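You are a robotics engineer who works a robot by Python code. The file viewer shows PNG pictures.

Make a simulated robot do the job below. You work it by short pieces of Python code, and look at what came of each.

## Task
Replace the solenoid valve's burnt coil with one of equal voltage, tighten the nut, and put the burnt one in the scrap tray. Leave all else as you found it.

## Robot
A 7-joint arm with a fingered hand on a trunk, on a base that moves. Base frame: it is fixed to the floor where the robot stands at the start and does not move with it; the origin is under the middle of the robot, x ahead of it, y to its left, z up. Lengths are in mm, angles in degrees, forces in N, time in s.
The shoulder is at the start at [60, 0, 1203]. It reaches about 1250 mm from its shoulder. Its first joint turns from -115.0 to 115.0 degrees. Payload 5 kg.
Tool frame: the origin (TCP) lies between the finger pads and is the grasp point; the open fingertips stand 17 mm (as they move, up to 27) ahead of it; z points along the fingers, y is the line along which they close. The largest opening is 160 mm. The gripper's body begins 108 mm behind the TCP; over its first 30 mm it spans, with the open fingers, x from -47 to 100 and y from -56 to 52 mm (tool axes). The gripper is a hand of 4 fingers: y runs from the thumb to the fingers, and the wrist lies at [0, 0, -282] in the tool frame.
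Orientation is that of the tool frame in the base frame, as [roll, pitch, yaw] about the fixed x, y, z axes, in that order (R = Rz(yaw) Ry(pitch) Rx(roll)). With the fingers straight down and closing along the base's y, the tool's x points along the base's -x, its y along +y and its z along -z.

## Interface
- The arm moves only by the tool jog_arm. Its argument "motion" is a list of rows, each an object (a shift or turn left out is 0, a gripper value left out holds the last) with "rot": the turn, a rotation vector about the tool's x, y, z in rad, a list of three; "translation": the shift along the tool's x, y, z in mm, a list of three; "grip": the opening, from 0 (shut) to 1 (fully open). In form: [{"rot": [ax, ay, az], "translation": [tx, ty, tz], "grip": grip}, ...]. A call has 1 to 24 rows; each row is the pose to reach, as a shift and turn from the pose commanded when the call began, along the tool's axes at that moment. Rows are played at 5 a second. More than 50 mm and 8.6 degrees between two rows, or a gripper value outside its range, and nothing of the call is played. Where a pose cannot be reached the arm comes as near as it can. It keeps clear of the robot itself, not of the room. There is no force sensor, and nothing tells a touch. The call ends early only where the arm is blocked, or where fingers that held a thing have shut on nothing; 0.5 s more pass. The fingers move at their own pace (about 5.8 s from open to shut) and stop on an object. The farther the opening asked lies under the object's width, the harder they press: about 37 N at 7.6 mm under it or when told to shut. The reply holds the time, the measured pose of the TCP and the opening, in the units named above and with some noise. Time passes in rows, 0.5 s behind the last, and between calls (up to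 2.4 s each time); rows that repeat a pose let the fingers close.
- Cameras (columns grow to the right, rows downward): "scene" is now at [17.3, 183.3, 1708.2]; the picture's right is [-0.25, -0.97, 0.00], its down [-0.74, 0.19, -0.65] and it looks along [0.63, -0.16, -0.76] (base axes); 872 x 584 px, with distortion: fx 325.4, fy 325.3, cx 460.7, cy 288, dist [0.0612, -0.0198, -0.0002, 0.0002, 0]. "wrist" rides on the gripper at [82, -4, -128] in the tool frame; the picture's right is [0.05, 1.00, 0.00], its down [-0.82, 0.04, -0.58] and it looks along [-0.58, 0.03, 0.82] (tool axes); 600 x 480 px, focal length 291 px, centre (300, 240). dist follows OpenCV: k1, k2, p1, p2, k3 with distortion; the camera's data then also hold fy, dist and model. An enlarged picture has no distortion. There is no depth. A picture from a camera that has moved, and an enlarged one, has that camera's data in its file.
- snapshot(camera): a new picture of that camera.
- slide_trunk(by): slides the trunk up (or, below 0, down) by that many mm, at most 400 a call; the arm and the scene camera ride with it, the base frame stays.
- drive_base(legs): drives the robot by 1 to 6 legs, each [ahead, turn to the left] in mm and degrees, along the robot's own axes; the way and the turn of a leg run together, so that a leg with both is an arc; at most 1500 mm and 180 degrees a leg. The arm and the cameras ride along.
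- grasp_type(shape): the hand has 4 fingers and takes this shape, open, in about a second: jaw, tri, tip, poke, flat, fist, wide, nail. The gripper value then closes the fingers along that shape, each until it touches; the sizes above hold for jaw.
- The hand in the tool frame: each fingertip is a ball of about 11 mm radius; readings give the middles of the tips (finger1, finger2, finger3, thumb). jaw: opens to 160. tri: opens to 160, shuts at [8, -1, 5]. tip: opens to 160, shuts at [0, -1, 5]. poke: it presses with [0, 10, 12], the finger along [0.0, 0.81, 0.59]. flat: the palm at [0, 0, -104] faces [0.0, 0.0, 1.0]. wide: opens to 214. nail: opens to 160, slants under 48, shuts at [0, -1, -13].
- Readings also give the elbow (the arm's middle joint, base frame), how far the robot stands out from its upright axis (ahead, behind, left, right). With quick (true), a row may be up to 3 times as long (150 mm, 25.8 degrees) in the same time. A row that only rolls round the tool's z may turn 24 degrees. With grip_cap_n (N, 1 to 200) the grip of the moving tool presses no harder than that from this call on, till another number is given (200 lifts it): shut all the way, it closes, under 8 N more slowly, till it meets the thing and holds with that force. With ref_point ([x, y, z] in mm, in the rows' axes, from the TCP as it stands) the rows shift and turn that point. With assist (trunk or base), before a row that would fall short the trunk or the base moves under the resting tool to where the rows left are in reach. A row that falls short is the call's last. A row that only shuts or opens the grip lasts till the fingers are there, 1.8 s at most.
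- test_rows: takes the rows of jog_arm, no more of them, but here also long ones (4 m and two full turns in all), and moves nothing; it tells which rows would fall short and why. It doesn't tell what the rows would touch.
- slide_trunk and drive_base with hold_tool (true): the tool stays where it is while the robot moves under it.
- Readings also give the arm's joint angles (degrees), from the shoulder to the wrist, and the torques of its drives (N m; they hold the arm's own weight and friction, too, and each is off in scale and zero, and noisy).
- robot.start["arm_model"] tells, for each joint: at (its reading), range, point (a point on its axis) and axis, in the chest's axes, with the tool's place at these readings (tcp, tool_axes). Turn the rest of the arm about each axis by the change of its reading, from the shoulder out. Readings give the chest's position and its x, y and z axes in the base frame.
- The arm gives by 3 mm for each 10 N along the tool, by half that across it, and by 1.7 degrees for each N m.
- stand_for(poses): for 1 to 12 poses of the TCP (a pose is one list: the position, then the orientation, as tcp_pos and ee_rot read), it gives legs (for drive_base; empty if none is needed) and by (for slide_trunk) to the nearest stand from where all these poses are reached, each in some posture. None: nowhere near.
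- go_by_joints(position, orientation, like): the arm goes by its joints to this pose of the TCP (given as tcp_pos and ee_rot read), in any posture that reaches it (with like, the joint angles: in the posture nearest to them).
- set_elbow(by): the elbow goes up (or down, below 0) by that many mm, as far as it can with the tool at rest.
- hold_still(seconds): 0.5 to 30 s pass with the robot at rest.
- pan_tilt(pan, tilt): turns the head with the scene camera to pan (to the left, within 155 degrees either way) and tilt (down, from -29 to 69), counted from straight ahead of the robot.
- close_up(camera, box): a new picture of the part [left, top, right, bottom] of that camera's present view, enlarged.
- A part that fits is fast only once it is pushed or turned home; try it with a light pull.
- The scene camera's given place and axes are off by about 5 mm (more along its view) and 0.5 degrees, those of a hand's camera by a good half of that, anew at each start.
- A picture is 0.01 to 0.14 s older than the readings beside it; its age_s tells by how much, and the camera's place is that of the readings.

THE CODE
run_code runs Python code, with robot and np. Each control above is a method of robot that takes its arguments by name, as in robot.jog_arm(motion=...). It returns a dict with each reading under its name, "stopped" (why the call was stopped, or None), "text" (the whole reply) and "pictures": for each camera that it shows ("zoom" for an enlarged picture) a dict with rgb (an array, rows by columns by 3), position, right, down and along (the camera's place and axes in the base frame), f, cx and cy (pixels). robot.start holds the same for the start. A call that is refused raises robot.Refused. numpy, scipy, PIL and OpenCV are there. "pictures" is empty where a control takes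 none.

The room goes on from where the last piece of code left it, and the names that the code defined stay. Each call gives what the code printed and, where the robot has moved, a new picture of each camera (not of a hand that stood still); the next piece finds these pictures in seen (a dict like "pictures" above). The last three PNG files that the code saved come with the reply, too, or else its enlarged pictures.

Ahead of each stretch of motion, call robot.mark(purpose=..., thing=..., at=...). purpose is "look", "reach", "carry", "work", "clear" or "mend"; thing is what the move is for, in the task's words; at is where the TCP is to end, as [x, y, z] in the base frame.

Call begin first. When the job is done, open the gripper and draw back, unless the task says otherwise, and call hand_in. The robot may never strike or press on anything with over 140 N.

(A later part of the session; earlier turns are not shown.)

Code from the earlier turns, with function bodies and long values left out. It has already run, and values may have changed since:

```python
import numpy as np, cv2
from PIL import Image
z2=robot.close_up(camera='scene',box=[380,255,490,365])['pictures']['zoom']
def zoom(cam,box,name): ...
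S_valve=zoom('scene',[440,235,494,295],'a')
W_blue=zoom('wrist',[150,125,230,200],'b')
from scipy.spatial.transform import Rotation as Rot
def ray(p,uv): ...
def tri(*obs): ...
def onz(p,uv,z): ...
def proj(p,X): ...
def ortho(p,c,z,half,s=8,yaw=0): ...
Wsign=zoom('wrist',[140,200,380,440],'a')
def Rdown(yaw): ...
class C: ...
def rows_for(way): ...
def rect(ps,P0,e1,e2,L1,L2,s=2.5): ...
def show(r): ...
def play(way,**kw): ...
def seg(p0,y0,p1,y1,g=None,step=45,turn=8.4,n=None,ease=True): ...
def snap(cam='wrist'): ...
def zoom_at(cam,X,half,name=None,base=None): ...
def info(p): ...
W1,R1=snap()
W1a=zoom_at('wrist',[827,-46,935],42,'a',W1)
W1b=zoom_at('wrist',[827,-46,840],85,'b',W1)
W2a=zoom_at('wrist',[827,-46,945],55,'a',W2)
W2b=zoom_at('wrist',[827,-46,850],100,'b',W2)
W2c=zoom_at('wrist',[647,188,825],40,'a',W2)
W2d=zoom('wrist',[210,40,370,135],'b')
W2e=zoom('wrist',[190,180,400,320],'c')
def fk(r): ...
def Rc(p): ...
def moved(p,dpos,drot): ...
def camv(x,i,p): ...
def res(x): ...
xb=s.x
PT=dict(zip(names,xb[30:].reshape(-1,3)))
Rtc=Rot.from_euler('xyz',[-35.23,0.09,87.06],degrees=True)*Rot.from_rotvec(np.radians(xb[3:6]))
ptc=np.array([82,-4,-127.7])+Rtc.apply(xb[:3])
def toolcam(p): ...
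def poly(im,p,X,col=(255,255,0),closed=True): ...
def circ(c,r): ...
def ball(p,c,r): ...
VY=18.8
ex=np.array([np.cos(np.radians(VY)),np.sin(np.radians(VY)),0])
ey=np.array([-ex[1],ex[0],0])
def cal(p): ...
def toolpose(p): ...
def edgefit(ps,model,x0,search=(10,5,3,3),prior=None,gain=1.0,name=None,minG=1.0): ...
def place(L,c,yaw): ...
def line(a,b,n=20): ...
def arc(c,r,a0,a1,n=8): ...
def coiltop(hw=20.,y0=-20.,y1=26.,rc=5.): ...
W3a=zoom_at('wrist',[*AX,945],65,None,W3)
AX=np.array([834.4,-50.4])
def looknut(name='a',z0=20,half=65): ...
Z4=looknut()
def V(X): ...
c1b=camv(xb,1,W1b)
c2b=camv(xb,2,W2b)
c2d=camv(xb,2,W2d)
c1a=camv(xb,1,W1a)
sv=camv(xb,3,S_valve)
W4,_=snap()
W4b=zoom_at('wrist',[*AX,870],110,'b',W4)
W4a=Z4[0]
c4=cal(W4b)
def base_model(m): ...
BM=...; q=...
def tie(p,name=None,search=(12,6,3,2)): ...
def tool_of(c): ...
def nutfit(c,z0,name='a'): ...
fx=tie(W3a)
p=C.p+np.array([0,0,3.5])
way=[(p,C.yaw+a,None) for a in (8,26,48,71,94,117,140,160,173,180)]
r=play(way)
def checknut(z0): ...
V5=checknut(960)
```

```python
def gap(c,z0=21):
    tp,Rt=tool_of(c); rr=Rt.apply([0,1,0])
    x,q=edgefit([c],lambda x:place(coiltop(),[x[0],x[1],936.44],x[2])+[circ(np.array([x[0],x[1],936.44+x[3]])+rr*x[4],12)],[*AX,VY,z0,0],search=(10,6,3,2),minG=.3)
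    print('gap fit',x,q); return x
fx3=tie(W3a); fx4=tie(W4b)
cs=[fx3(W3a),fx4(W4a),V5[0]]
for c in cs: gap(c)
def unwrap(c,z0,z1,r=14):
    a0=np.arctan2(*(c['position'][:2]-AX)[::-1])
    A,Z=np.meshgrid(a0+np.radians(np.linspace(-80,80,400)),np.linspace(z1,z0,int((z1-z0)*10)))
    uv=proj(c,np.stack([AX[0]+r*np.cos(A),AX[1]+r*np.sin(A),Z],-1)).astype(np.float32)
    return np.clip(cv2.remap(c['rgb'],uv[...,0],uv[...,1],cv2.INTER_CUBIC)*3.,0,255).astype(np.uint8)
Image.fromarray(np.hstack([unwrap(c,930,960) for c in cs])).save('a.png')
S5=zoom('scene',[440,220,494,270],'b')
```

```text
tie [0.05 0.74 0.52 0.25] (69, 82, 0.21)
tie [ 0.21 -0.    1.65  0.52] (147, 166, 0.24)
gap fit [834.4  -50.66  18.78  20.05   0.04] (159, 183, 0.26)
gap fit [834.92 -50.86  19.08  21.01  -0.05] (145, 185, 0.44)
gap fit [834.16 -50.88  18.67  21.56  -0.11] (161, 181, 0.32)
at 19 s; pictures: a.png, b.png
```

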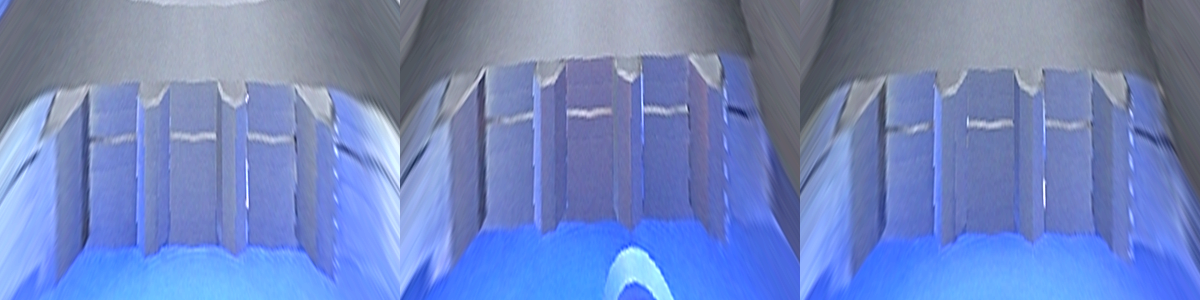

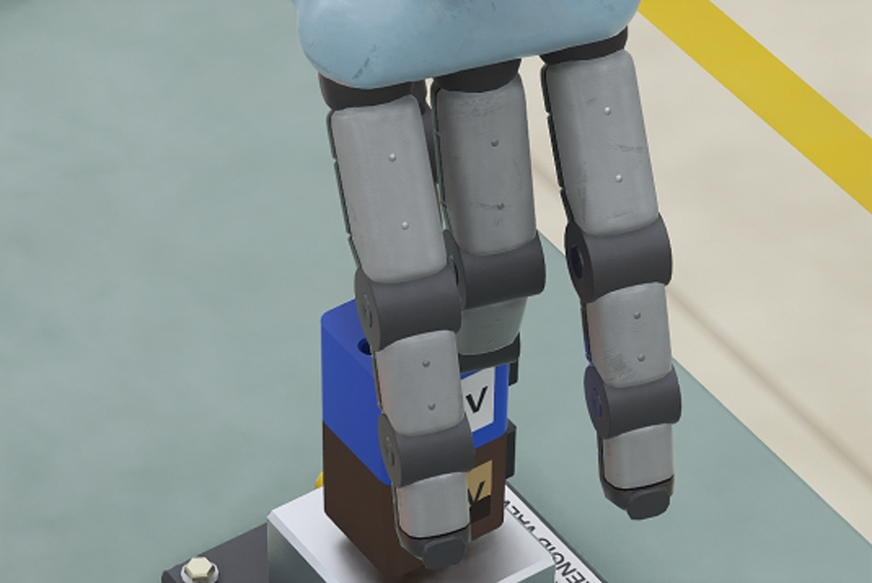

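```python
def spin(total):
    s=np.sign(total); T=abs(total)
    n=int(np.ceil((T-48)/23.8)); mid=(T-48)/n
    return list(s*np.cumsum([7,17]+[mid]*n+[17,7]))
def rewind(p,total,g=0.26):
    return play([(p,C.yaw,None),(p,C.yaw,g)]+[(p,C.yaw+a,g) for a in spin(total)])
def stroke(p,total,dz,g=0.11):
    p2=np.array(p)+[0,0,dz]
    return play([(p,C.yaw,g),(p,C.yaw,g)]+[(p2,C.yaw+a,g) for a in spin(total)])
p=np.array([834.3,-50.9,957.5])
robot.mark(purpose='work',thing='nut',at=[float(v) for v in p])
r=rewind(p,-360)
r=stroke(p,360,4.0)
V6=checknut(959); gap(V6[0],23)
```

```text
cmd [834.3 -50.9 957.5] -86.2
stopped None | t 24.8 | tcp [833.9, -51.1, 957.9] [180.0, 0.1, -86.2] | w 42.3
 tips [[30.0, 123.6, -14.2], [-0.1, 32.3, 5.3], [-29.2, 124.7, -14.8], [-0.3, -32.8, 4.0]]
 q [-19.3, 54.0, -37.9, 82.9, 37.0, 55.9, 148.0] tau [-0.94, -66.1, -11.0, -9.29, 0.11, -0.1, 0.22] elbow [469.2, 117.8, 1468.7] chest [1.0, -0.7, 1204.2]
cmd [834.3 -50.9 961.5] 273.8
stopped None | t 30.2 | tcp [835.4, -51.3, 958.3] [180.0, 0.0, -85.7] | w 25.0
 tips [[30.0, 93.9, 5.4], [-0.3, 21.0, 7.4], [-30.1, 94.3, 4.1], [-0.1, -23.8, 3.3]]
 q [29.7, 55.9, 43.4, 82.9, -42.2, 58.2, -160.5] tau [0.35, -71.58, 12.63, -9.56, 0.22, 1.16, 0.29] elbow [448.9, -189.6, 1456.7] chest [0.2, 0.9, 1202.1]
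tie [0.12 0.96 0.8  1.02] (154, 165, 0.17)
tool [834.71 -50.41 957.33] [-179.96   -0.19  -86.68] nut top z, side, r [959.1    0.    11.99] (71, 76, 0.14)
gap fit [834.3  -50.72  18.87  23.19  -0.12] (156, 184, 0.37)
at 30 s; pictures: scene, wrist, a.png
```

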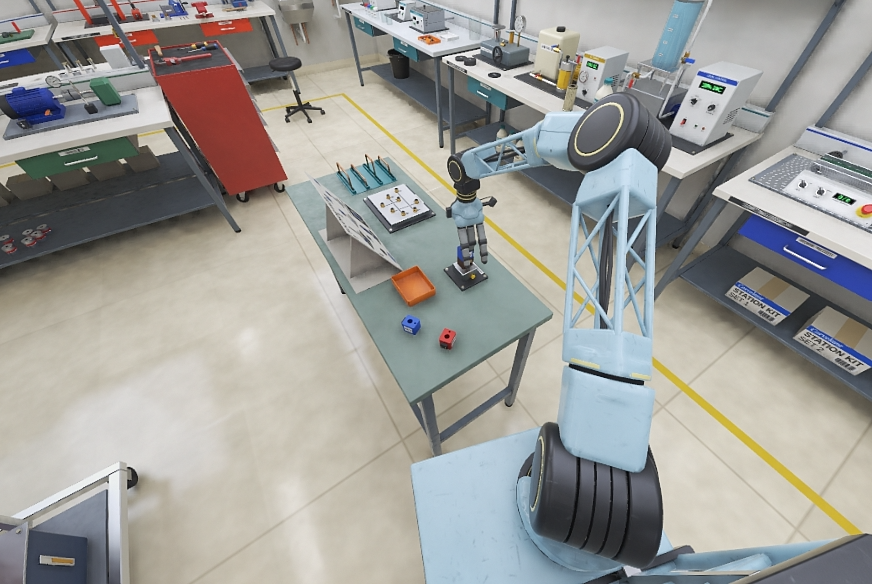

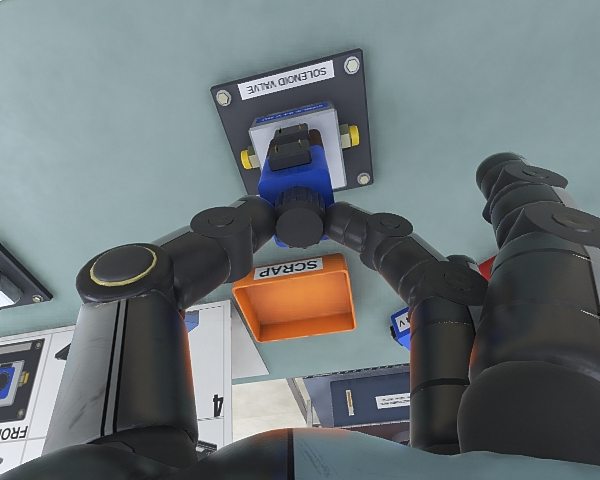

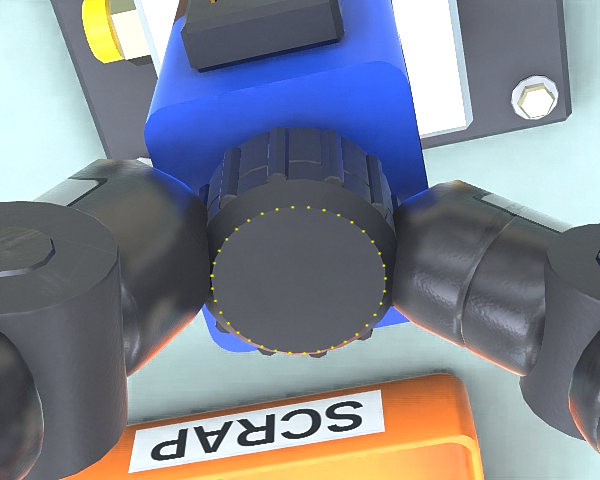

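```python
p=np.array([834.3,-51.0,958.8])
robot.mark(purpose='work',thing='nut',at=[float(v) for v in p])
r=rewind(p,-360)
r=stroke(p,360,4.5)
V7=checknut(961.5); gap(V7[0],25.5)
```

```text
cmd [834.3 -51.  958.8] -86.2
stopped None | t 35.6 | tcp [834.9, -50.6, 959.8] [-179.8, 0.0, -86.5] | w 40.8
 tips [[29.5, 124.5, -14.9], [-0.4, 32.0, 6.8], [-29.5, 124.1, -14.5], [-0.2, -32.8, 4.4]]
 q [-19.3, 53.7, -37.8, 83.0, 36.8, 55.8, 148.5] tau [-0.87, -65.33, -11.51, -9.05, 0.13, -0.17, 0.04] elbow [466.5, 113.7, 1469.9] chest [-0.2, 1.2, 1202.3]
cmd [834.3 -51.  963.3] 273.8
stopped None | t 40.9 | tcp [835.8, -49.5, 961.0] [-180.0, -0.2, -85.9] | w 23.0
 tips [[30.1, 94.3, 4.9], [-0.3, 22.6, 6.3], [-30.7, 94.5, 4.9], [0.1, -24.5, 4.6]]
 q [29.4, 55.6, 42.9, 82.8, -41.5, 58.1, -160.9] tau [1.56, -76.12, 11.07, -12.34, -0.7, 0.7, 0.4] elbow [450.9, -186.4, 1459.0] chest [0.4, 1.0, 1202.3]
tie [ 2.25 -1.45  8.5   0.  ] (116, 158, 0.47)
tool [833.13 -46.92 952.45] [-179.84   -0.03  -85.74] nut top z, side, r [959.13   1.27  11.52] (70, 76, 0.2)
gap fit [833.59 -49.93  19.57  22.59   0.8 ] (122, 169, 0.53)
at 41 s; pictures: scene, wrist, a.png
```

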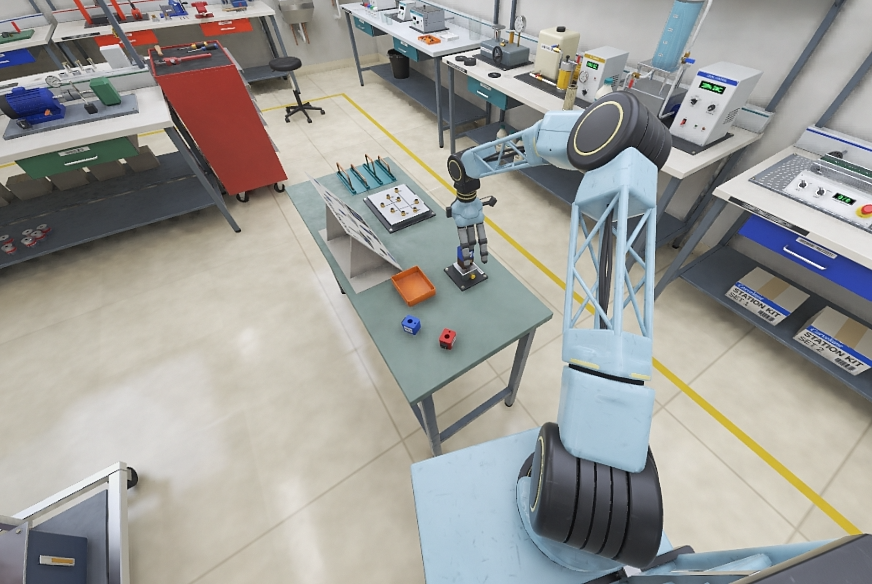

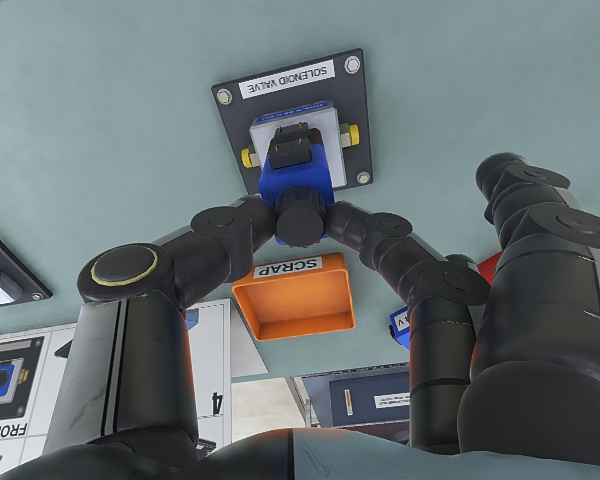

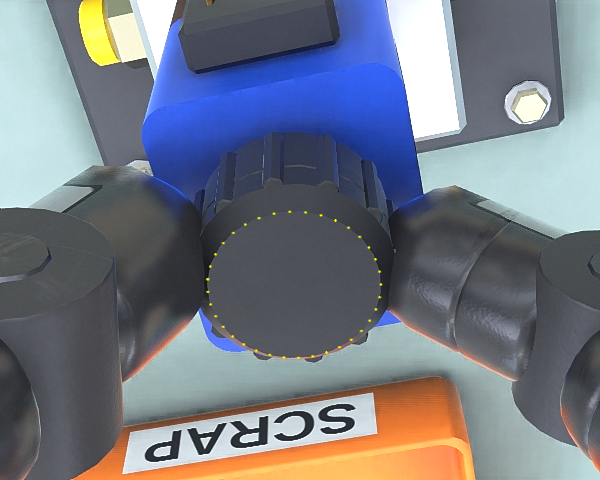

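```python
def tie(p,name=None,search=(8,5,3,2)):
    c=cal(p); L=[l-[0,0,830] for l in base_model(BM)]; best=None
    for dx,dy in ((0,0),(1.5,0),(-1.5,0),(0,1.5),(0,-1.5),(1.5,1.5),(-1.5,1.5),(1.5,-1.5),(-1.5,-1.5),(0,3)):
        x,q=edgefit([c],lambda x:place(L,x[:3],x[3]),[AX[0]+dx,AX[1]+dy,830.7,VY+.4],search=search,prior=[3,3,1,.5])
        if best is None or q[0]>best[1][0]: best=(x,q)
        if q[0]>0.88*q[1] and q[1]>120: break
    x,q=edgefit([c],lambda x:place(L,x[:3],x[3]),best[0],search=(3,2,2),prior=[3,3,3,.5],name=name)
    Rz=Rot.from_euler('z',VY-x[3],degrees=True)
    def fix(pp):
        c=cal(pp); d=dict(c); d['position']=Rz.apply(c['position']-x[:3])+[*AX,830]
        for k in ('right','down','along'): d[k]=Rz.apply(c[k])
        return d
    print('tie',x-[*AX,830,VY],q)
    return fix
V7=checknut(961); gap(V7[0],24.7)
```

```text
tie [0.69 1.99 1.86 0.68] (153, 169, 0.18)
tool [834.68 -50.37 959.08] [-179.84   -0.03  -86.41] nut top z, side, r [960.22   0.17  12.05] (72, 76, 0.13)
gap fit [834.29 -50.91  18.84  24.59   0.01] (161, 183, 0.27)
at 41 s; pictures: a.png
```

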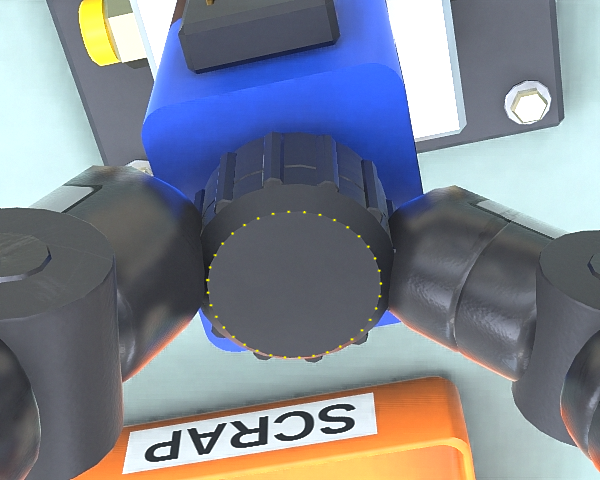

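```python
p=np.array([834.3,-51.0,960.3])
robot.mark(purpose='work',thing='nut',at=[float(v) for v in p])
r=rewind(p,-360)
r=stroke(p,360,4.5)
V8=checknut(962.5); gap(V8[0],26.8)
```

```text
cmd [834.3 -51.  960.3] -86.2
stopped None | t 46.5 | tcp [834.1, -52.6, 961.7] [179.9, -0.1, -86.4] | w 41.9
 tips [[29.6, 124.6, -15.1], [0.5, 32.4, 5.8], [-30.0, 122.8, -13.5], [0.1, -34.1, 3.8]]
 q [-19.5, 54.0, -38.4, 82.8, 37.1, 56.3, 148.1] tau [-0.38, -66.4, -11.15, -10.27, 0.04, -0.28, 0.21] elbow [468.5, 117.0, 1469.5] chest [1.0, 0.4, 1204.1]
cmd [834.3 -51.  964.8] 273.8
stopped None | t 52.1 | tcp [835.7, -50.2, 965.4] [-180.0, -0.1, -86.5] | w 24.4
 tips [[30.0, 94.2, 4.1], [-0.3, 21.4, 5.9], [-30.3, 95.9, 4.4], [-0.7, -23.5, 2.8]]
 q [29.8, 55.5, 43.6, 82.8, -41.9, 58.5, -160.0] tau [-0.88, -66.35, 10.85, -9.46, 0.24, 0.08, 0.17] elbow [445.9, -185.7, 1460.0] chest [1.0, -0.1, 1203.7]
tie [-0.52  0.34  0.58  0.03] (154, 169, 0.18)
tool [834.6  -51.   963.43] [-179.81    0.09  -86.57] nut top z, side, r [966.12   0.94  12.12] (59, 74, 0.36)
gap fit [834.29 -50.97  18.82  30.51   0.74] (132, 181, 0.51)
at 52 s; pictures: scene, wrist, a.png
```

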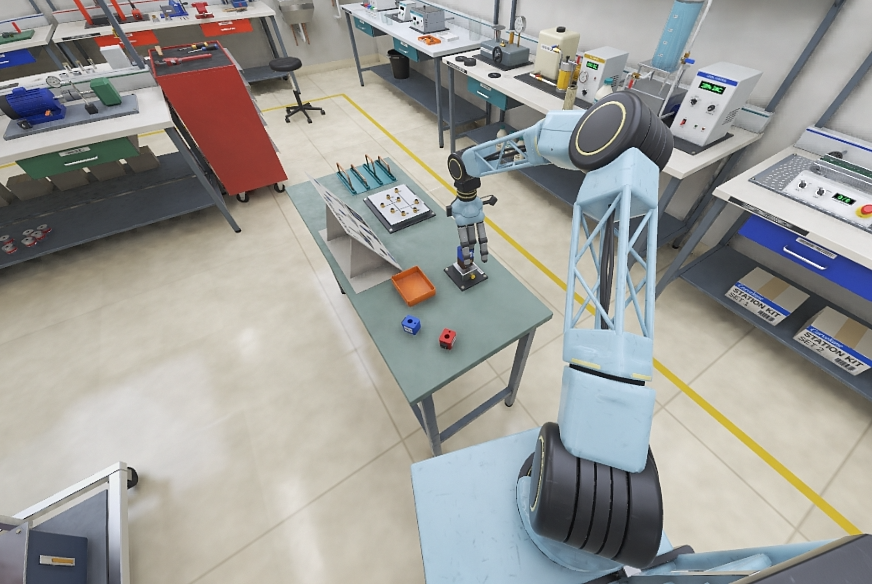

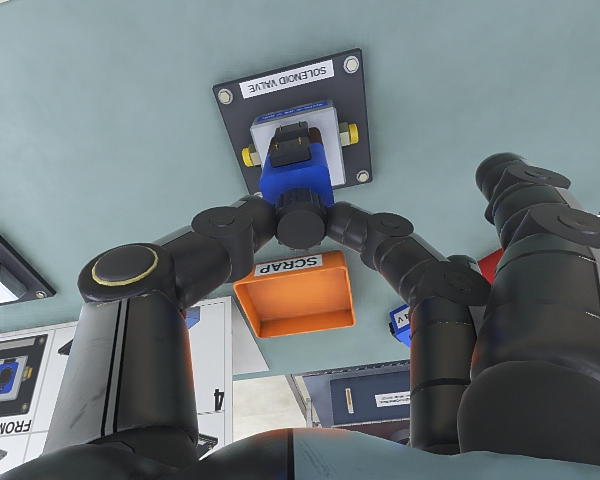

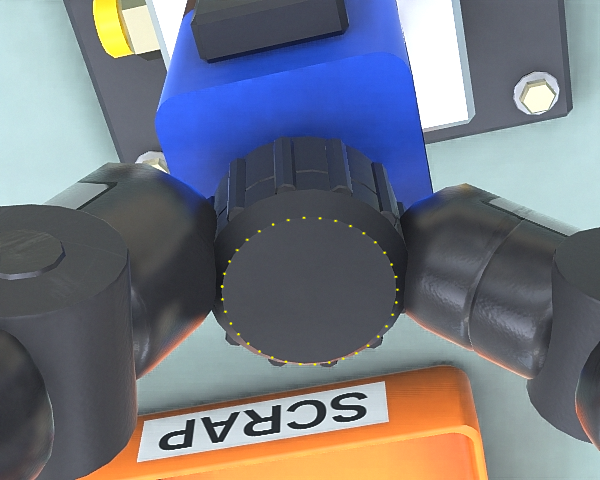

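```python
cb=[camv(xb,0,W_blue),camv(xb,2,W2c)]
xs,q=edgefit(cb,lambda x:place(coiltop(),x[:3],x[3]),[647,189,838.5,138.8],search=(6,4,3)); print('spare',xs,q)
x,q=edgefit(cb[:1],lambda h:place([line([20,-14,-h[0]],[20,20,-h[0]])],xs[:3],xs[3]),[40],search=(8,4,3),name='a'); print('height',x,q)
x,q=edgefit(cb[1:],lambda h:place([line([-20,-14,-h[0]],[-20,20,-h[0]])],xs[:3],xs[3]),[40],search=(8,4,3)); print('height',x,q)
c1=camv(xb,1,W1)
print('table corner/edge',onz(c1,(263,307),799),onz(c1,(598,49),799))
ce=camv(xb,2,W2e); s2=camv(xb,3,z2); w0=camv(xb,0,Wsign)
print('tray',tri((ce,(355,226)),(s2,(436,178))),tri((ce,(354,391)),(s2,(299,248)),(w0,(167,51))),tri((ce,(92,396)),(s2,(205,118)),(w0,(241,177))),tri((s2,(339,58)),(w0,(134,198))))
ct=toolcam(V8[0])
def nutmodel(x):
    Rn=Rot.from_euler('xy',x[3:5],degrees=True)
    L=[circ([0,0,0],12),arc([0,0,2.0],14,-60,60,30)]+[arc([0,0,20],14,a-7,a+7,6) for a in (-30,0,30)]
    return [x[:3]+Rn.apply(l) for l in L]
for c in (V5[0],V6[0],V7[0],V8[0]):
    print(edgefit([toolcam(c)],nutmodel,[0,0,-2,0,0],search=(8,5,3,2),minG=.3,prior=[3,3,3,5,5],name='b',gain=1.6))
```

```text
spare [647.1  189.21 838.43 139.03] (220, 224, 0.16)
height [40.04] (20, 20, 0.06)
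height [39.93] (20, 20, 0.12)
table corner/edge [ 584.86 -291.85  799.  ] [1129.23 -105.15  799.  ]
tray (array([766.1,  80.5, 832.6]), [0.1, 0.1]) (array([733.5, 179.6, 833. ]), [0.9, 2.4, 1.7]) (array([862.5, 222.9, 832.5]), [0.3, 0.9, 0.6]) (array([897.6, 123.1, 828.7]), [0.0, 0.0])
(array([-0.29,  0.04, -2.02, -0.06,  0.64]), (110, 125, 0.21))
(array([ 0.25,  0.31, -2.21, -0.17,  0.52]), (114, 123, 0.21))
(array([ 0.58,  0.42, -2.04, -0.26,  0.51]), (114, 123, 0.23))
(array([ 1.49,  0.91, -4.83,  1.56, -2.81]), (102, 117, 0.32))
at 52 s; pictures: a.png, b.png
```

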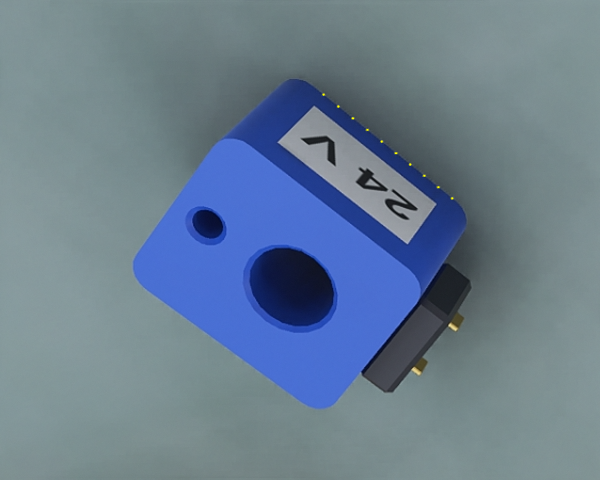

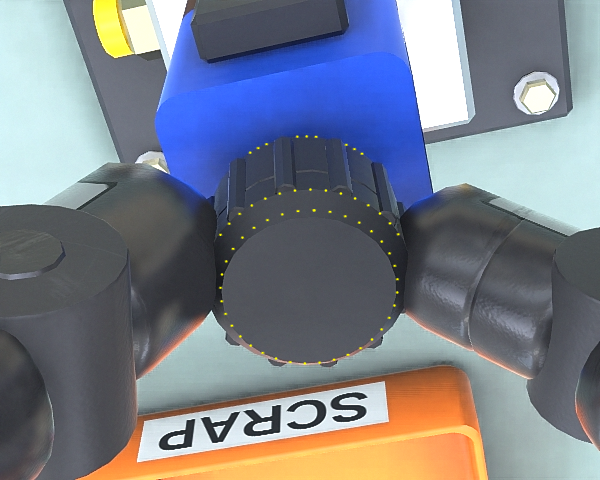

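```python
ZT=798.4; ZC=936.44
def curve(pts,yaws,g=None,rad=35,vmax=42,v0=10,v1=5,acc=12,turn=8.3):
    """rounded polyline through pts (first = start); yaws at pts; returns rows"""
    P=[np.r_[np.array(p,float),y*vmax/turn] for p,y in zip(pts,yaws)]
    D=[P[0]]
    for a,b,c in zip(P[:-2],P[1:-1],P[2:]):
        la=np.linalg.norm((b-a)[:3]); lc=np.linalg.norm((c-b)[:3])
        A=b+(a-b)*min(rad/la,.5); B=b+(c-b)*min(rad/lc,.5)
        D+=list(np.linspace(D[-1],A,30)[1:]); D+=[(1-t)**2*A+2*t*(1-t)*b+t*t*B for t in np.linspace(0,1,30)[1:]]
    D+=list(np.linspace(D[-1],P[-1],30)[1:]); D=np.array(D); d=np.diff(D,axis=0)
    s=np.r_[0,np.cumsum(np.maximum(np.linalg.norm(d[:,:3],axis=1),np.abs(d[:,3]))+1e-9)]
    for n in range(1,80):
        i=np.arange(n); v=np.minimum(vmax,np.minimum(v0+acc*i,v1+acc*(n-1-i)))
        if v.sum()>=s[-1]: break
    ss=np.cumsum(v)*s[-1]/v.sum(); Q=np.stack([np.interp(ss,s,D[:,k]) for k in range(4)],1)
    return [(q[:3],q[3]*turn/vmax,g) for q in Q]
NUT=np.array([690.,-10.])
way=curve([C.p,[834.3,-51,1005],[*(NUT+[15,-4]),995],[*NUT,900],[*NUT,816.7]],[273.8,273.8,270,270,270],v0=7,v1=3,acc=9)
for w in way: print(w[0],round(w[1],1))
robot.mark(purpose='carry',thing='nut',at=[690,-10,816.7])
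r=play(way)
W,_=snap(); Z=zoom_at('wrist',[*NUT,810],55,'b',W); print(toolpose(W)[0])
print(edgefit([toolcam(Z)],nutmodel,[-.5,.8,-2.3,0,1],search=(6,4,3,2),minG=.3,prior=[3,3,3,5,5],name='a',gain=1.6))
S=zoom_at('scene',[*NUT,810],25,'b')
```

```text
[834.3  -51.   971.39] 273.8
[834.24 -50.98 986.45] 273.8
[ 819.36  -46.73 1001.61] 273.4
[ 788.71  -37.95 1001.47] 272.5
[750.81 -27.11 998.54] 271.3
[714.52 -16.74 989.15] 270.3
[698.6  -12.29 954.48] 270.0
[692.86 -10.76 915.41] 270.0
[690.21 -10.06 878.82] 270.0
[690.   -10.   850.58] 270.0
[690.   -10.   830.82] 270.0
[690.   -10.   819.52] 270.0
[690.  -10.  816.7] 270.0
cmd [690.  -10.  816.7] 270.0
stopped None | t 55.0 | tcp [690.7, -9.3, 818.5] [-179.9, 0.0, -90.0] | w 24.4
 tips [[30.0, 94.2, 4.1], [-0.3, 21.4, 5.9], [-30.3, 95.9, 4.4], [-0.7, -23.5, 2.8]]
 q [26.2, 54.3, 32.8, 107.3, -51.3, 34.3, -139.8] tau [-0.91, -56.11, 8.25, -5.03, 0.34, 0.56, 0.02] elbow [456.8, -166.7, 1464.4] chest [0.7, 0.1, 1203.8]
[689.6   -8.74 817.73]
(array([ 0.05,  1.2 , -3.65,  2.02,  0.58]), (112, 123, 0.33))
at 55 s; pictures: scene, wrist, a.png, b.png
```

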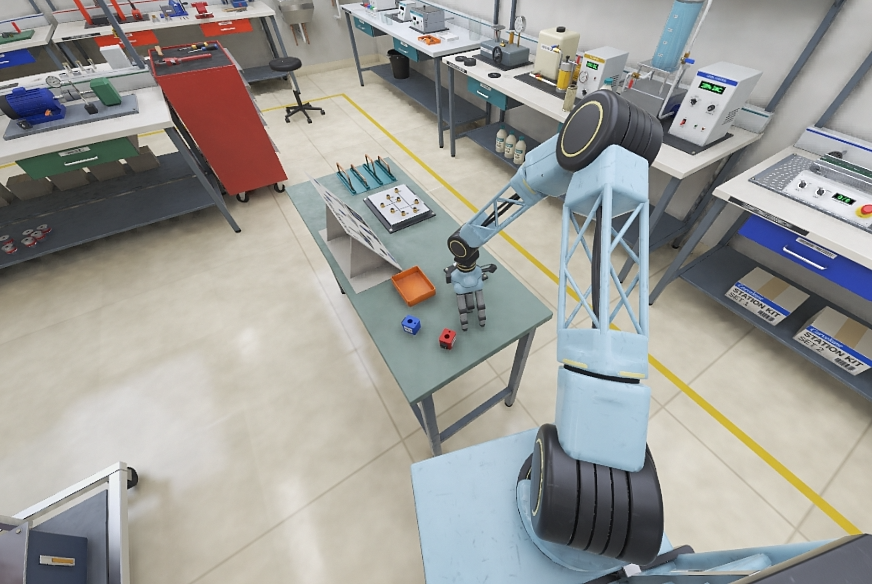

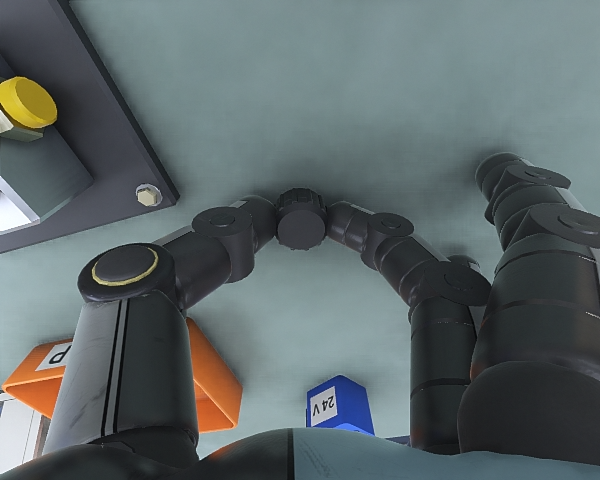

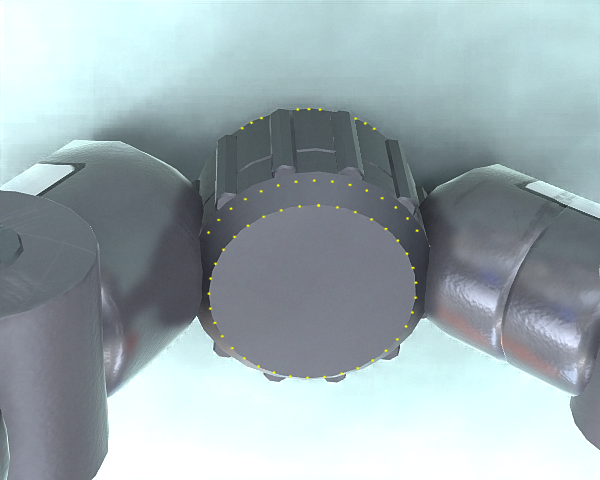

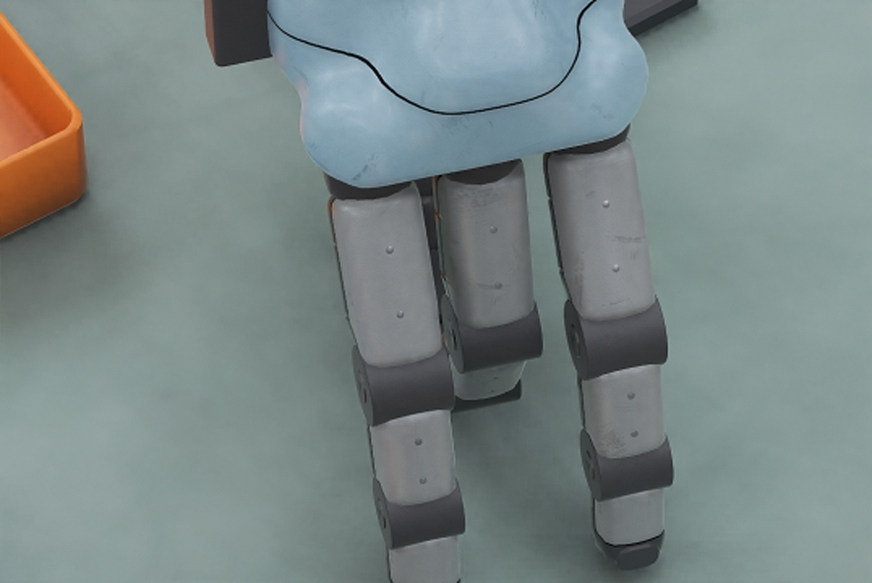

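```python
robot.mark(purpose='clear',thing='nut',at=[690,-10,816.7])
r=play([(C.p,C.yaw,0.26)])
G=np.array([834.0,-50.6,929.0])
robot.mark(purpose='reach',thing='upper coil',at=[float(v) for v in G])
way=curve([C.p,[*NUT,900],[*(NUT+[10,-3]),1000],[*G[:2],1000],G],[270,270,276,288.8,288.8],g=0.34,v0=14,v1=5,acc=12)
r=play(way)
def look_valve(name='a',zc=936.44,half=70):
    W,_=snap(); Wb=zoom_at('wrist',[*AX,850],125,None,W); Wa=zoom_at('wrist',[*AX,zc],half,None,W)
    fx=tie(Wb); tp,Rt=tool_of(fx(Wa)); print('tool',tp,Rt.as_euler('xyz',degrees=True))
    return fx(Wa),fx(Wb),fx
V9=look_valve()
def coilm(): return coiltop()+[arc([0,0,0],9.3,0,355,40),arc([0,19,0],4,0,350,24)]
x,q=edgefit([V9[0]],lambda x:place(coilm(),x[:3],x[3]),[*AX,ZC,VY],search=(8,4,3),name='a',gain=1.3); tp,Rt=tool_of(V9[0]); print(x,q,Rt.inv().apply(x[:3]-tp))
S9=zoom_at('scene',[*AX,930],25,'b'); Sn=zoom_at('scene',[*NUT,810],25,'c')
```

```text
cmd [690.  -10.  816.7] 270.0
stopped None | t 56.7 | tcp [691.1, -8.7, 816.6] [-179.8, 0.0, -90.0] | w 37.0
 tips [[29.7, 122.4, -11.9], [0.5, 19.5, 2.5], [-30.1, 122.3, -11.3], [1.1, -29.3, 2.3]]
 q [26.1, 54.3, 32.7, 107.4, -51.3, 34.2, -139.7] tau [-1.0, -58.73, 8.71, -6.03, 0.08, 0.05, 0.16] elbow [456.8, -166.7, 1464.4] chest [1.1, 0.1, 1203.7]
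cmd [834.  -50.6 929. ] 288.8
stopped None | t 59.6 | tcp [834.1, -52.6, 930.5] [179.8, 0.1, -71.2] | w 54.4
 tips [[30.5, 124.2, -15.1], [0.2, 38.5, 7.3], [-29.9, 124.0, -15.1], [-0.2, -40.3, 3.5]]
 q [31.9, 60.0, 47.6, 83.0, -48.2, 58.9, -171.8] tau [-0.31, -66.92, 13.02, -8.3, 0.15, 0.02, 0.31] elbow [454.8, -209.8, 1429.4] chest [-0.0, -0.1, 1202.6]
tie [-1.41  1.23  0.97  0.17] (149, 159, 0.15)
tool [833.13 -51.91 929.51] [179.88   0.11 -71.43]
[834.46 -50.93 936.76  18.93] (152, 168, 0.21) [-0.52 -1.55 -7.26]
at 60 s; pictures: scene, wrist, a.png, b.png, c.png
```

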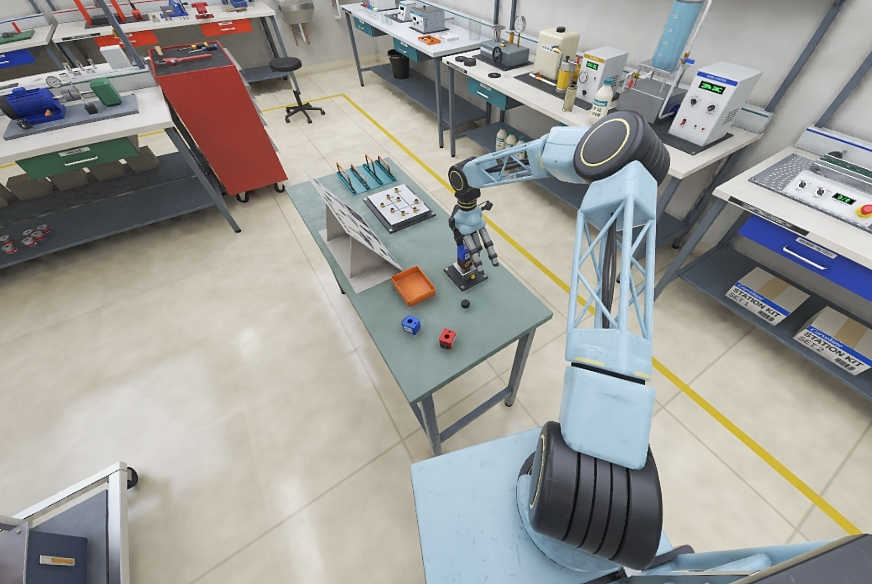

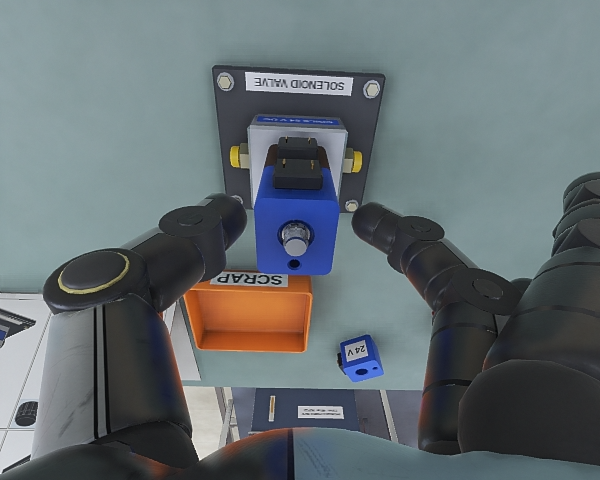

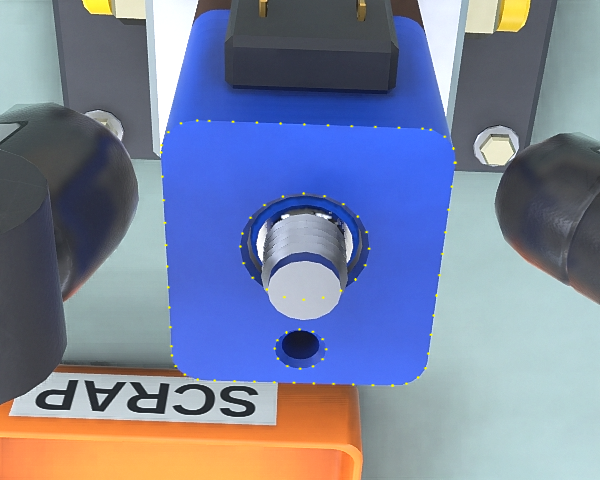

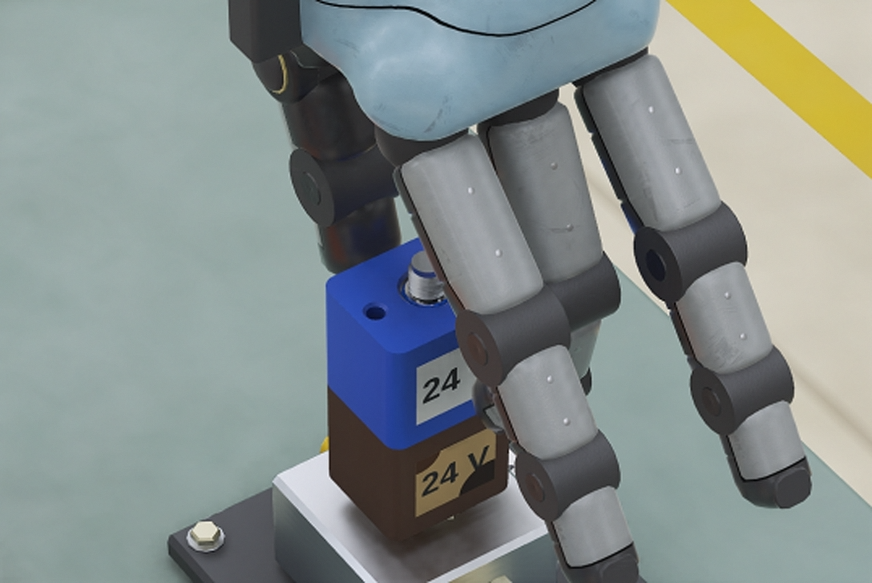

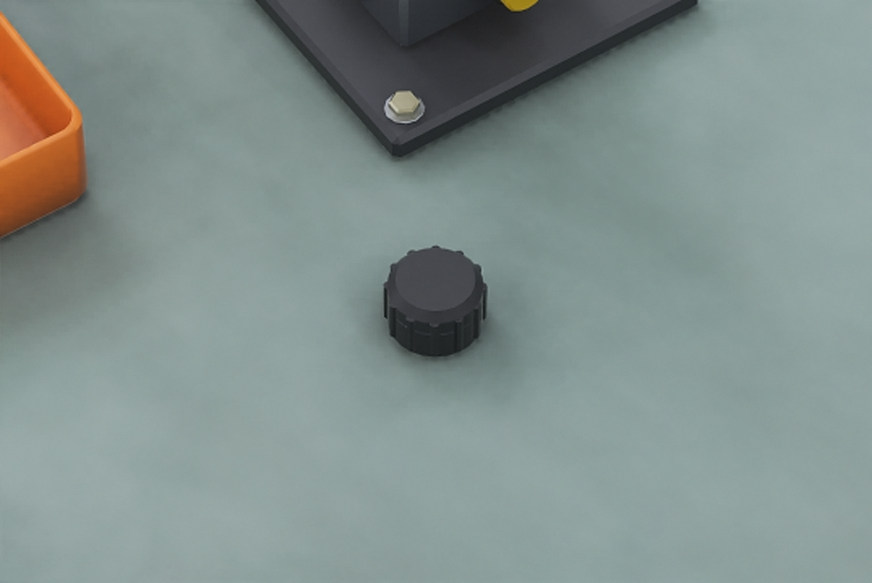

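```python
s9=camv(xb,3,S9); sn=camv(xb,3,Sn); sv=camv(xb,3,S_valve)
print(S9['position'],S_valve['position'],S9['along'],S_valve['along'])
print('stud',edgefit([V9[0]],lambda y:[circ([834.46,-50.93,y[0]],y[1])],[948,4.8],search=(8,4,3),name='a'))
# plate bottom edge: corner near bolt Bb
for uv in [(397,143),(397,157)]:
    print([V(onz(sn,uv,z)) for z in (808.2,807,800.2,798.4)])
print('bolt',V(onz(sn,(404,101),811.9)))
Image.fromarray(np.hstack([ortho(sn,AX-55*ex[:2]+50*ey[:2],808.2,25,s=12,yaw=VY),ortho(fx4(W4b),AX-55*ex[:2]+50*ey[:2],808.2,25,s=12,yaw=VY)]).astype(float).__mul__(1.7).clip(0,255).astype(np.uint8)).save('b.png')
print('nut',[onz(sn,(436,281),z) for z in (818.4,820.2)])
W9c=zoom_at('wrist',[647,188,825],40,'c')
print('spare',edgefit([V9[2](W9c)],lambda x:place(coilm(),x[:3],x[3]),xs,search=(10,6,4,3)))
```

```text
[  17.5  182.9 1707.9] [  17.3  183.3 1708.2] [ 0.63 -0.16 -0.76] [ 0.63 -0.16 -0.76]
stud (array([947.03,   4.99]), (73, 73, 0.13))
[array([-66.02,  59.27, 808.2 ]), array([-65.18,  58.7 , 807.  ]), array([-60.44,  55.51, 800.2 ]), array([-59.18,  54.66, 798.4 ])]
[array([-70.74,  62.45, 808.2 ]), array([-69.9 ,  61.89, 807.  ]), array([-65.2 ,  58.72, 800.2 ]), array([-63.95,  57.88, 798.4 ])]
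bolt [-55.56  49.55 811.9 ]
nut [array([689.38, -10.41, 818.4 ]), array([688.03, -10.02, 820.2 ])]
spare (array([647.69, 188.44, 838.89, 139.02]), (171, 176, 0.14))
at 60 s; pictures: a.png, b.png, c.png
```

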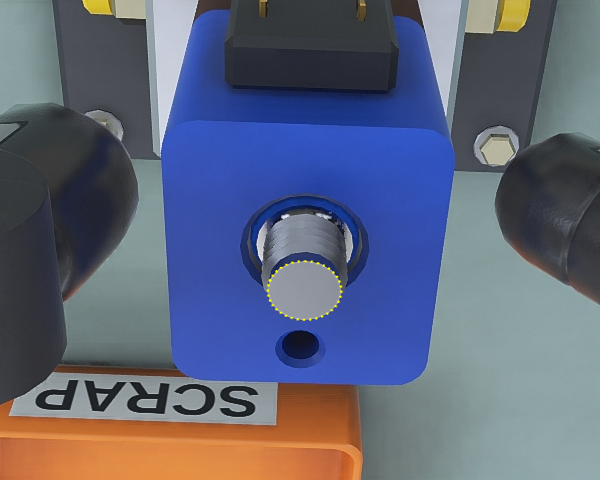

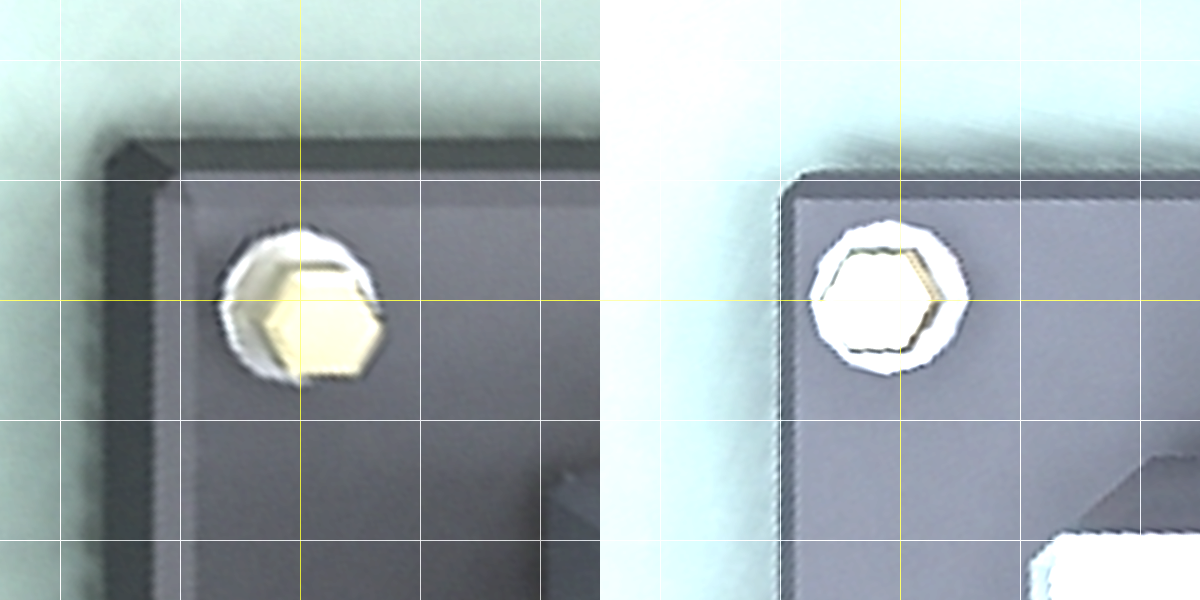

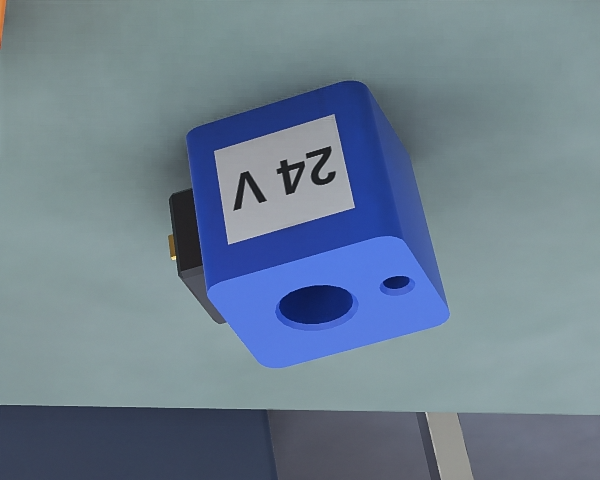

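```python
ZT=798.7
p=C.p+[1.2,1.2,0]
robot.mark(purpose='carry',thing='upper coil',at=[645,-120,831.5])
way=[(p,C.yaw,0.29),(p,C.yaw,0.18),(p,C.yaw,0.18)]+[(p+[0,0,d],C.yaw,0.18) for d in (4,12,23,36,50,64,74)]
r=play(way)
V10=look_valve(zc=1005,half=75)
def inhand(c,x0,name='a',gain=1.3,side=-1):
    """coil pose in the tool frame: top-face bore centre, tilt x,y, yaw. side=-1: connector faces the camera"""
    R0=Rot.from_matrix(np.array([[0,side,0],[side,0,0],[0,0,-1]]))
    yb=26 if side>0 else -20
    L=coilm()+([line([-15,26,-40],[15,26,-40])] if side>0 else [])
    def m(x):
        Rn=Rot.from_euler('xyz',x[3:6],degrees=True)*R0
        return [x[:3]+Rn.apply(l) for l in L]
    x,q=edgefit([toolcam(c)],m,x0,search=(12,6,4,3,2),name=name,gain=gain,prior=[5,5,5,8,8,8],minG=.5)
    Rn=Rot.from_euler('xyz',x[3:6],degrees=True)*R0
    print('in hand',x,q,'bottom bore',x[:3]+Rn.apply([0,0,-40])); return x,Rn
H=inhand(V10[0],[0,0,-7.3,0,0,0])
S10=zoom_at('scene',[*AX,930],28,'b')
```

```text
cmd [ 835.2  -49.4 1003. ] 288.8
stopped None | t 62.5 | tcp [836.8, -49.1, 1003.4] [179.8, 0.1, -71.3] | w 35.4
 tips [[29.5, 95.3, 3.9], [-0.1, 26.6, 5.7], [-29.8, 93.9, 4.9], [-0.7, -29.4, 2.8]]
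 q [33.7, 56.8, 52.3, 81.7, -47.0, 64.9, -172.5] tau [-1.58, -66.14, 14.25, -9.35, 0.17, -0.1, 0.12] elbow [439.4, -211.4, 1455.4] chest [-0.8, -0.7, 1203.3]
tie [ 0.46  0.82 -0.09  0.25] (160, 179, 0.14)
tool [ 835.56  -49.85 1002.46] [179.93   0.04 -71.46]
in hand [ 1.5   0.66 -8.96  0.54  0.28 -0.34] (170, 180, 0.17) bottom bore [ 1.69  0.29 31.04]
at 62 s; pictures: scene, wrist, a.png, b.png
```

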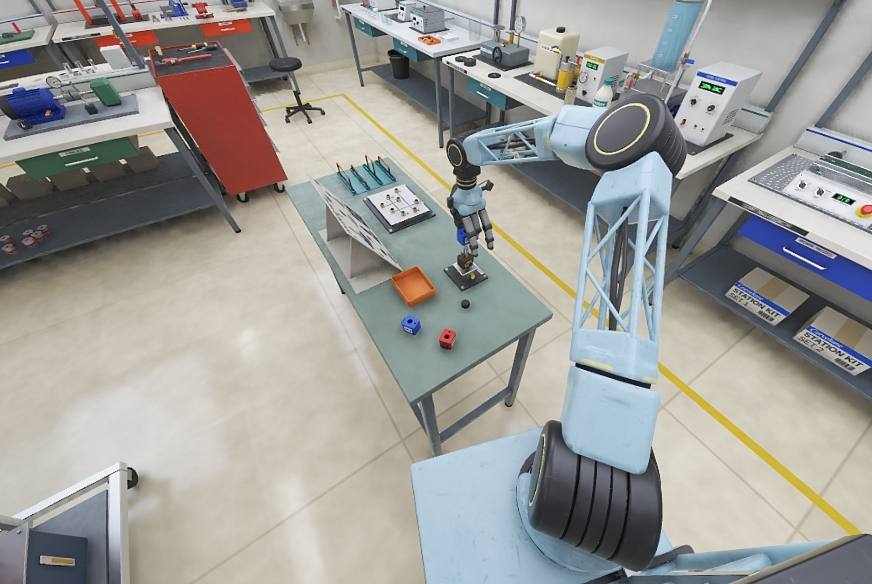

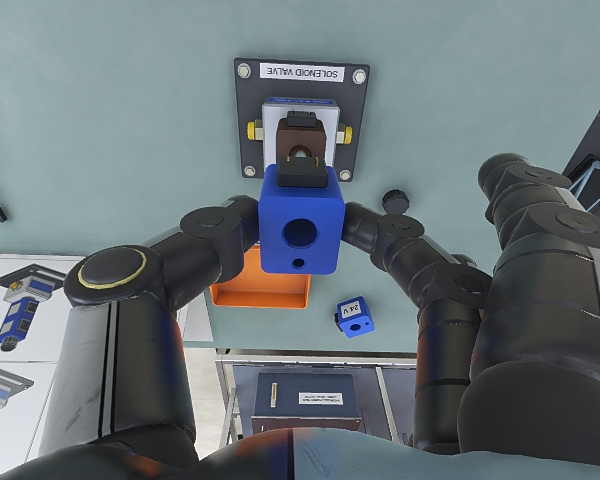

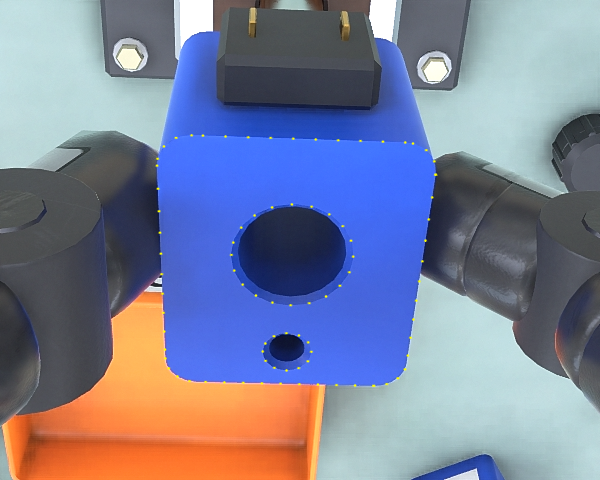

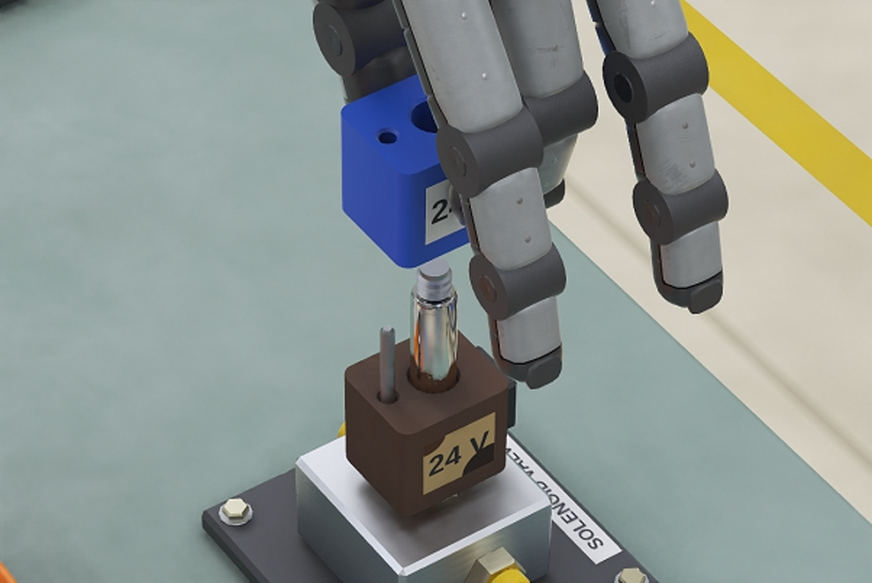

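```python
Wn=zoom_at('wrist',[*NUT,812],30,None); cn=V10[2](Wn)
print('nut',edgefit([cn],lambda y:[circ([y[0],y[1],818.7],12)],[689.4,-10.4],search=(8,4,3),minG=.3))
PARK=np.array([645.,-120.])
robot.mark(purpose='carry',thing='upper coil',at=[645,-120,829.5])
way=curve([C.p,[*(PARK+[20,7]),995],[*PARK,900],[*PARK,829.5]],[288.8,272,270,270],rad=60,v0=14,v1=3,acc=10)
r=play(way)
W,_=snap(); Z=zoom_at('wrist',[*PARK,832],75,None,W); print(toolpose(W)[0])
H=inhand(Z,H[0])
```

```text
nut (array([690.69, -10.25]), (55, 69, 0.29))
cmd [ 645.  -120.   829.5] 270.0
stopped None | t 65.3 | tcp [645.8, -121.4, 831.5] [179.8, 0.1, -89.9] | w 35.4
 tips [[29.5, 95.3, 3.9], [-0.1, 26.6, 5.7], [-29.8, 93.9, 4.9], [-0.7, -29.4, 2.8]]
 q [41.5, 53.2, 37.9, 112.5, -57.3, 35.6, -144.8] tau [-0.35, -55.49, 9.22, -5.4, 0.24, 0.0, 0.23] elbow [392.9, -254.9, 1477.9] chest [-0.9, -0.8, 1202.9]
[ 644.87 -120.86  829.97]
in hand [ 1.54  0.57 -9.14  0.39  0.28 -0.38] (168, 179, 0.16) bottom bore [ 1.73  0.3  30.86]
at 65 s; pictures: scene, wrist, a.png
```

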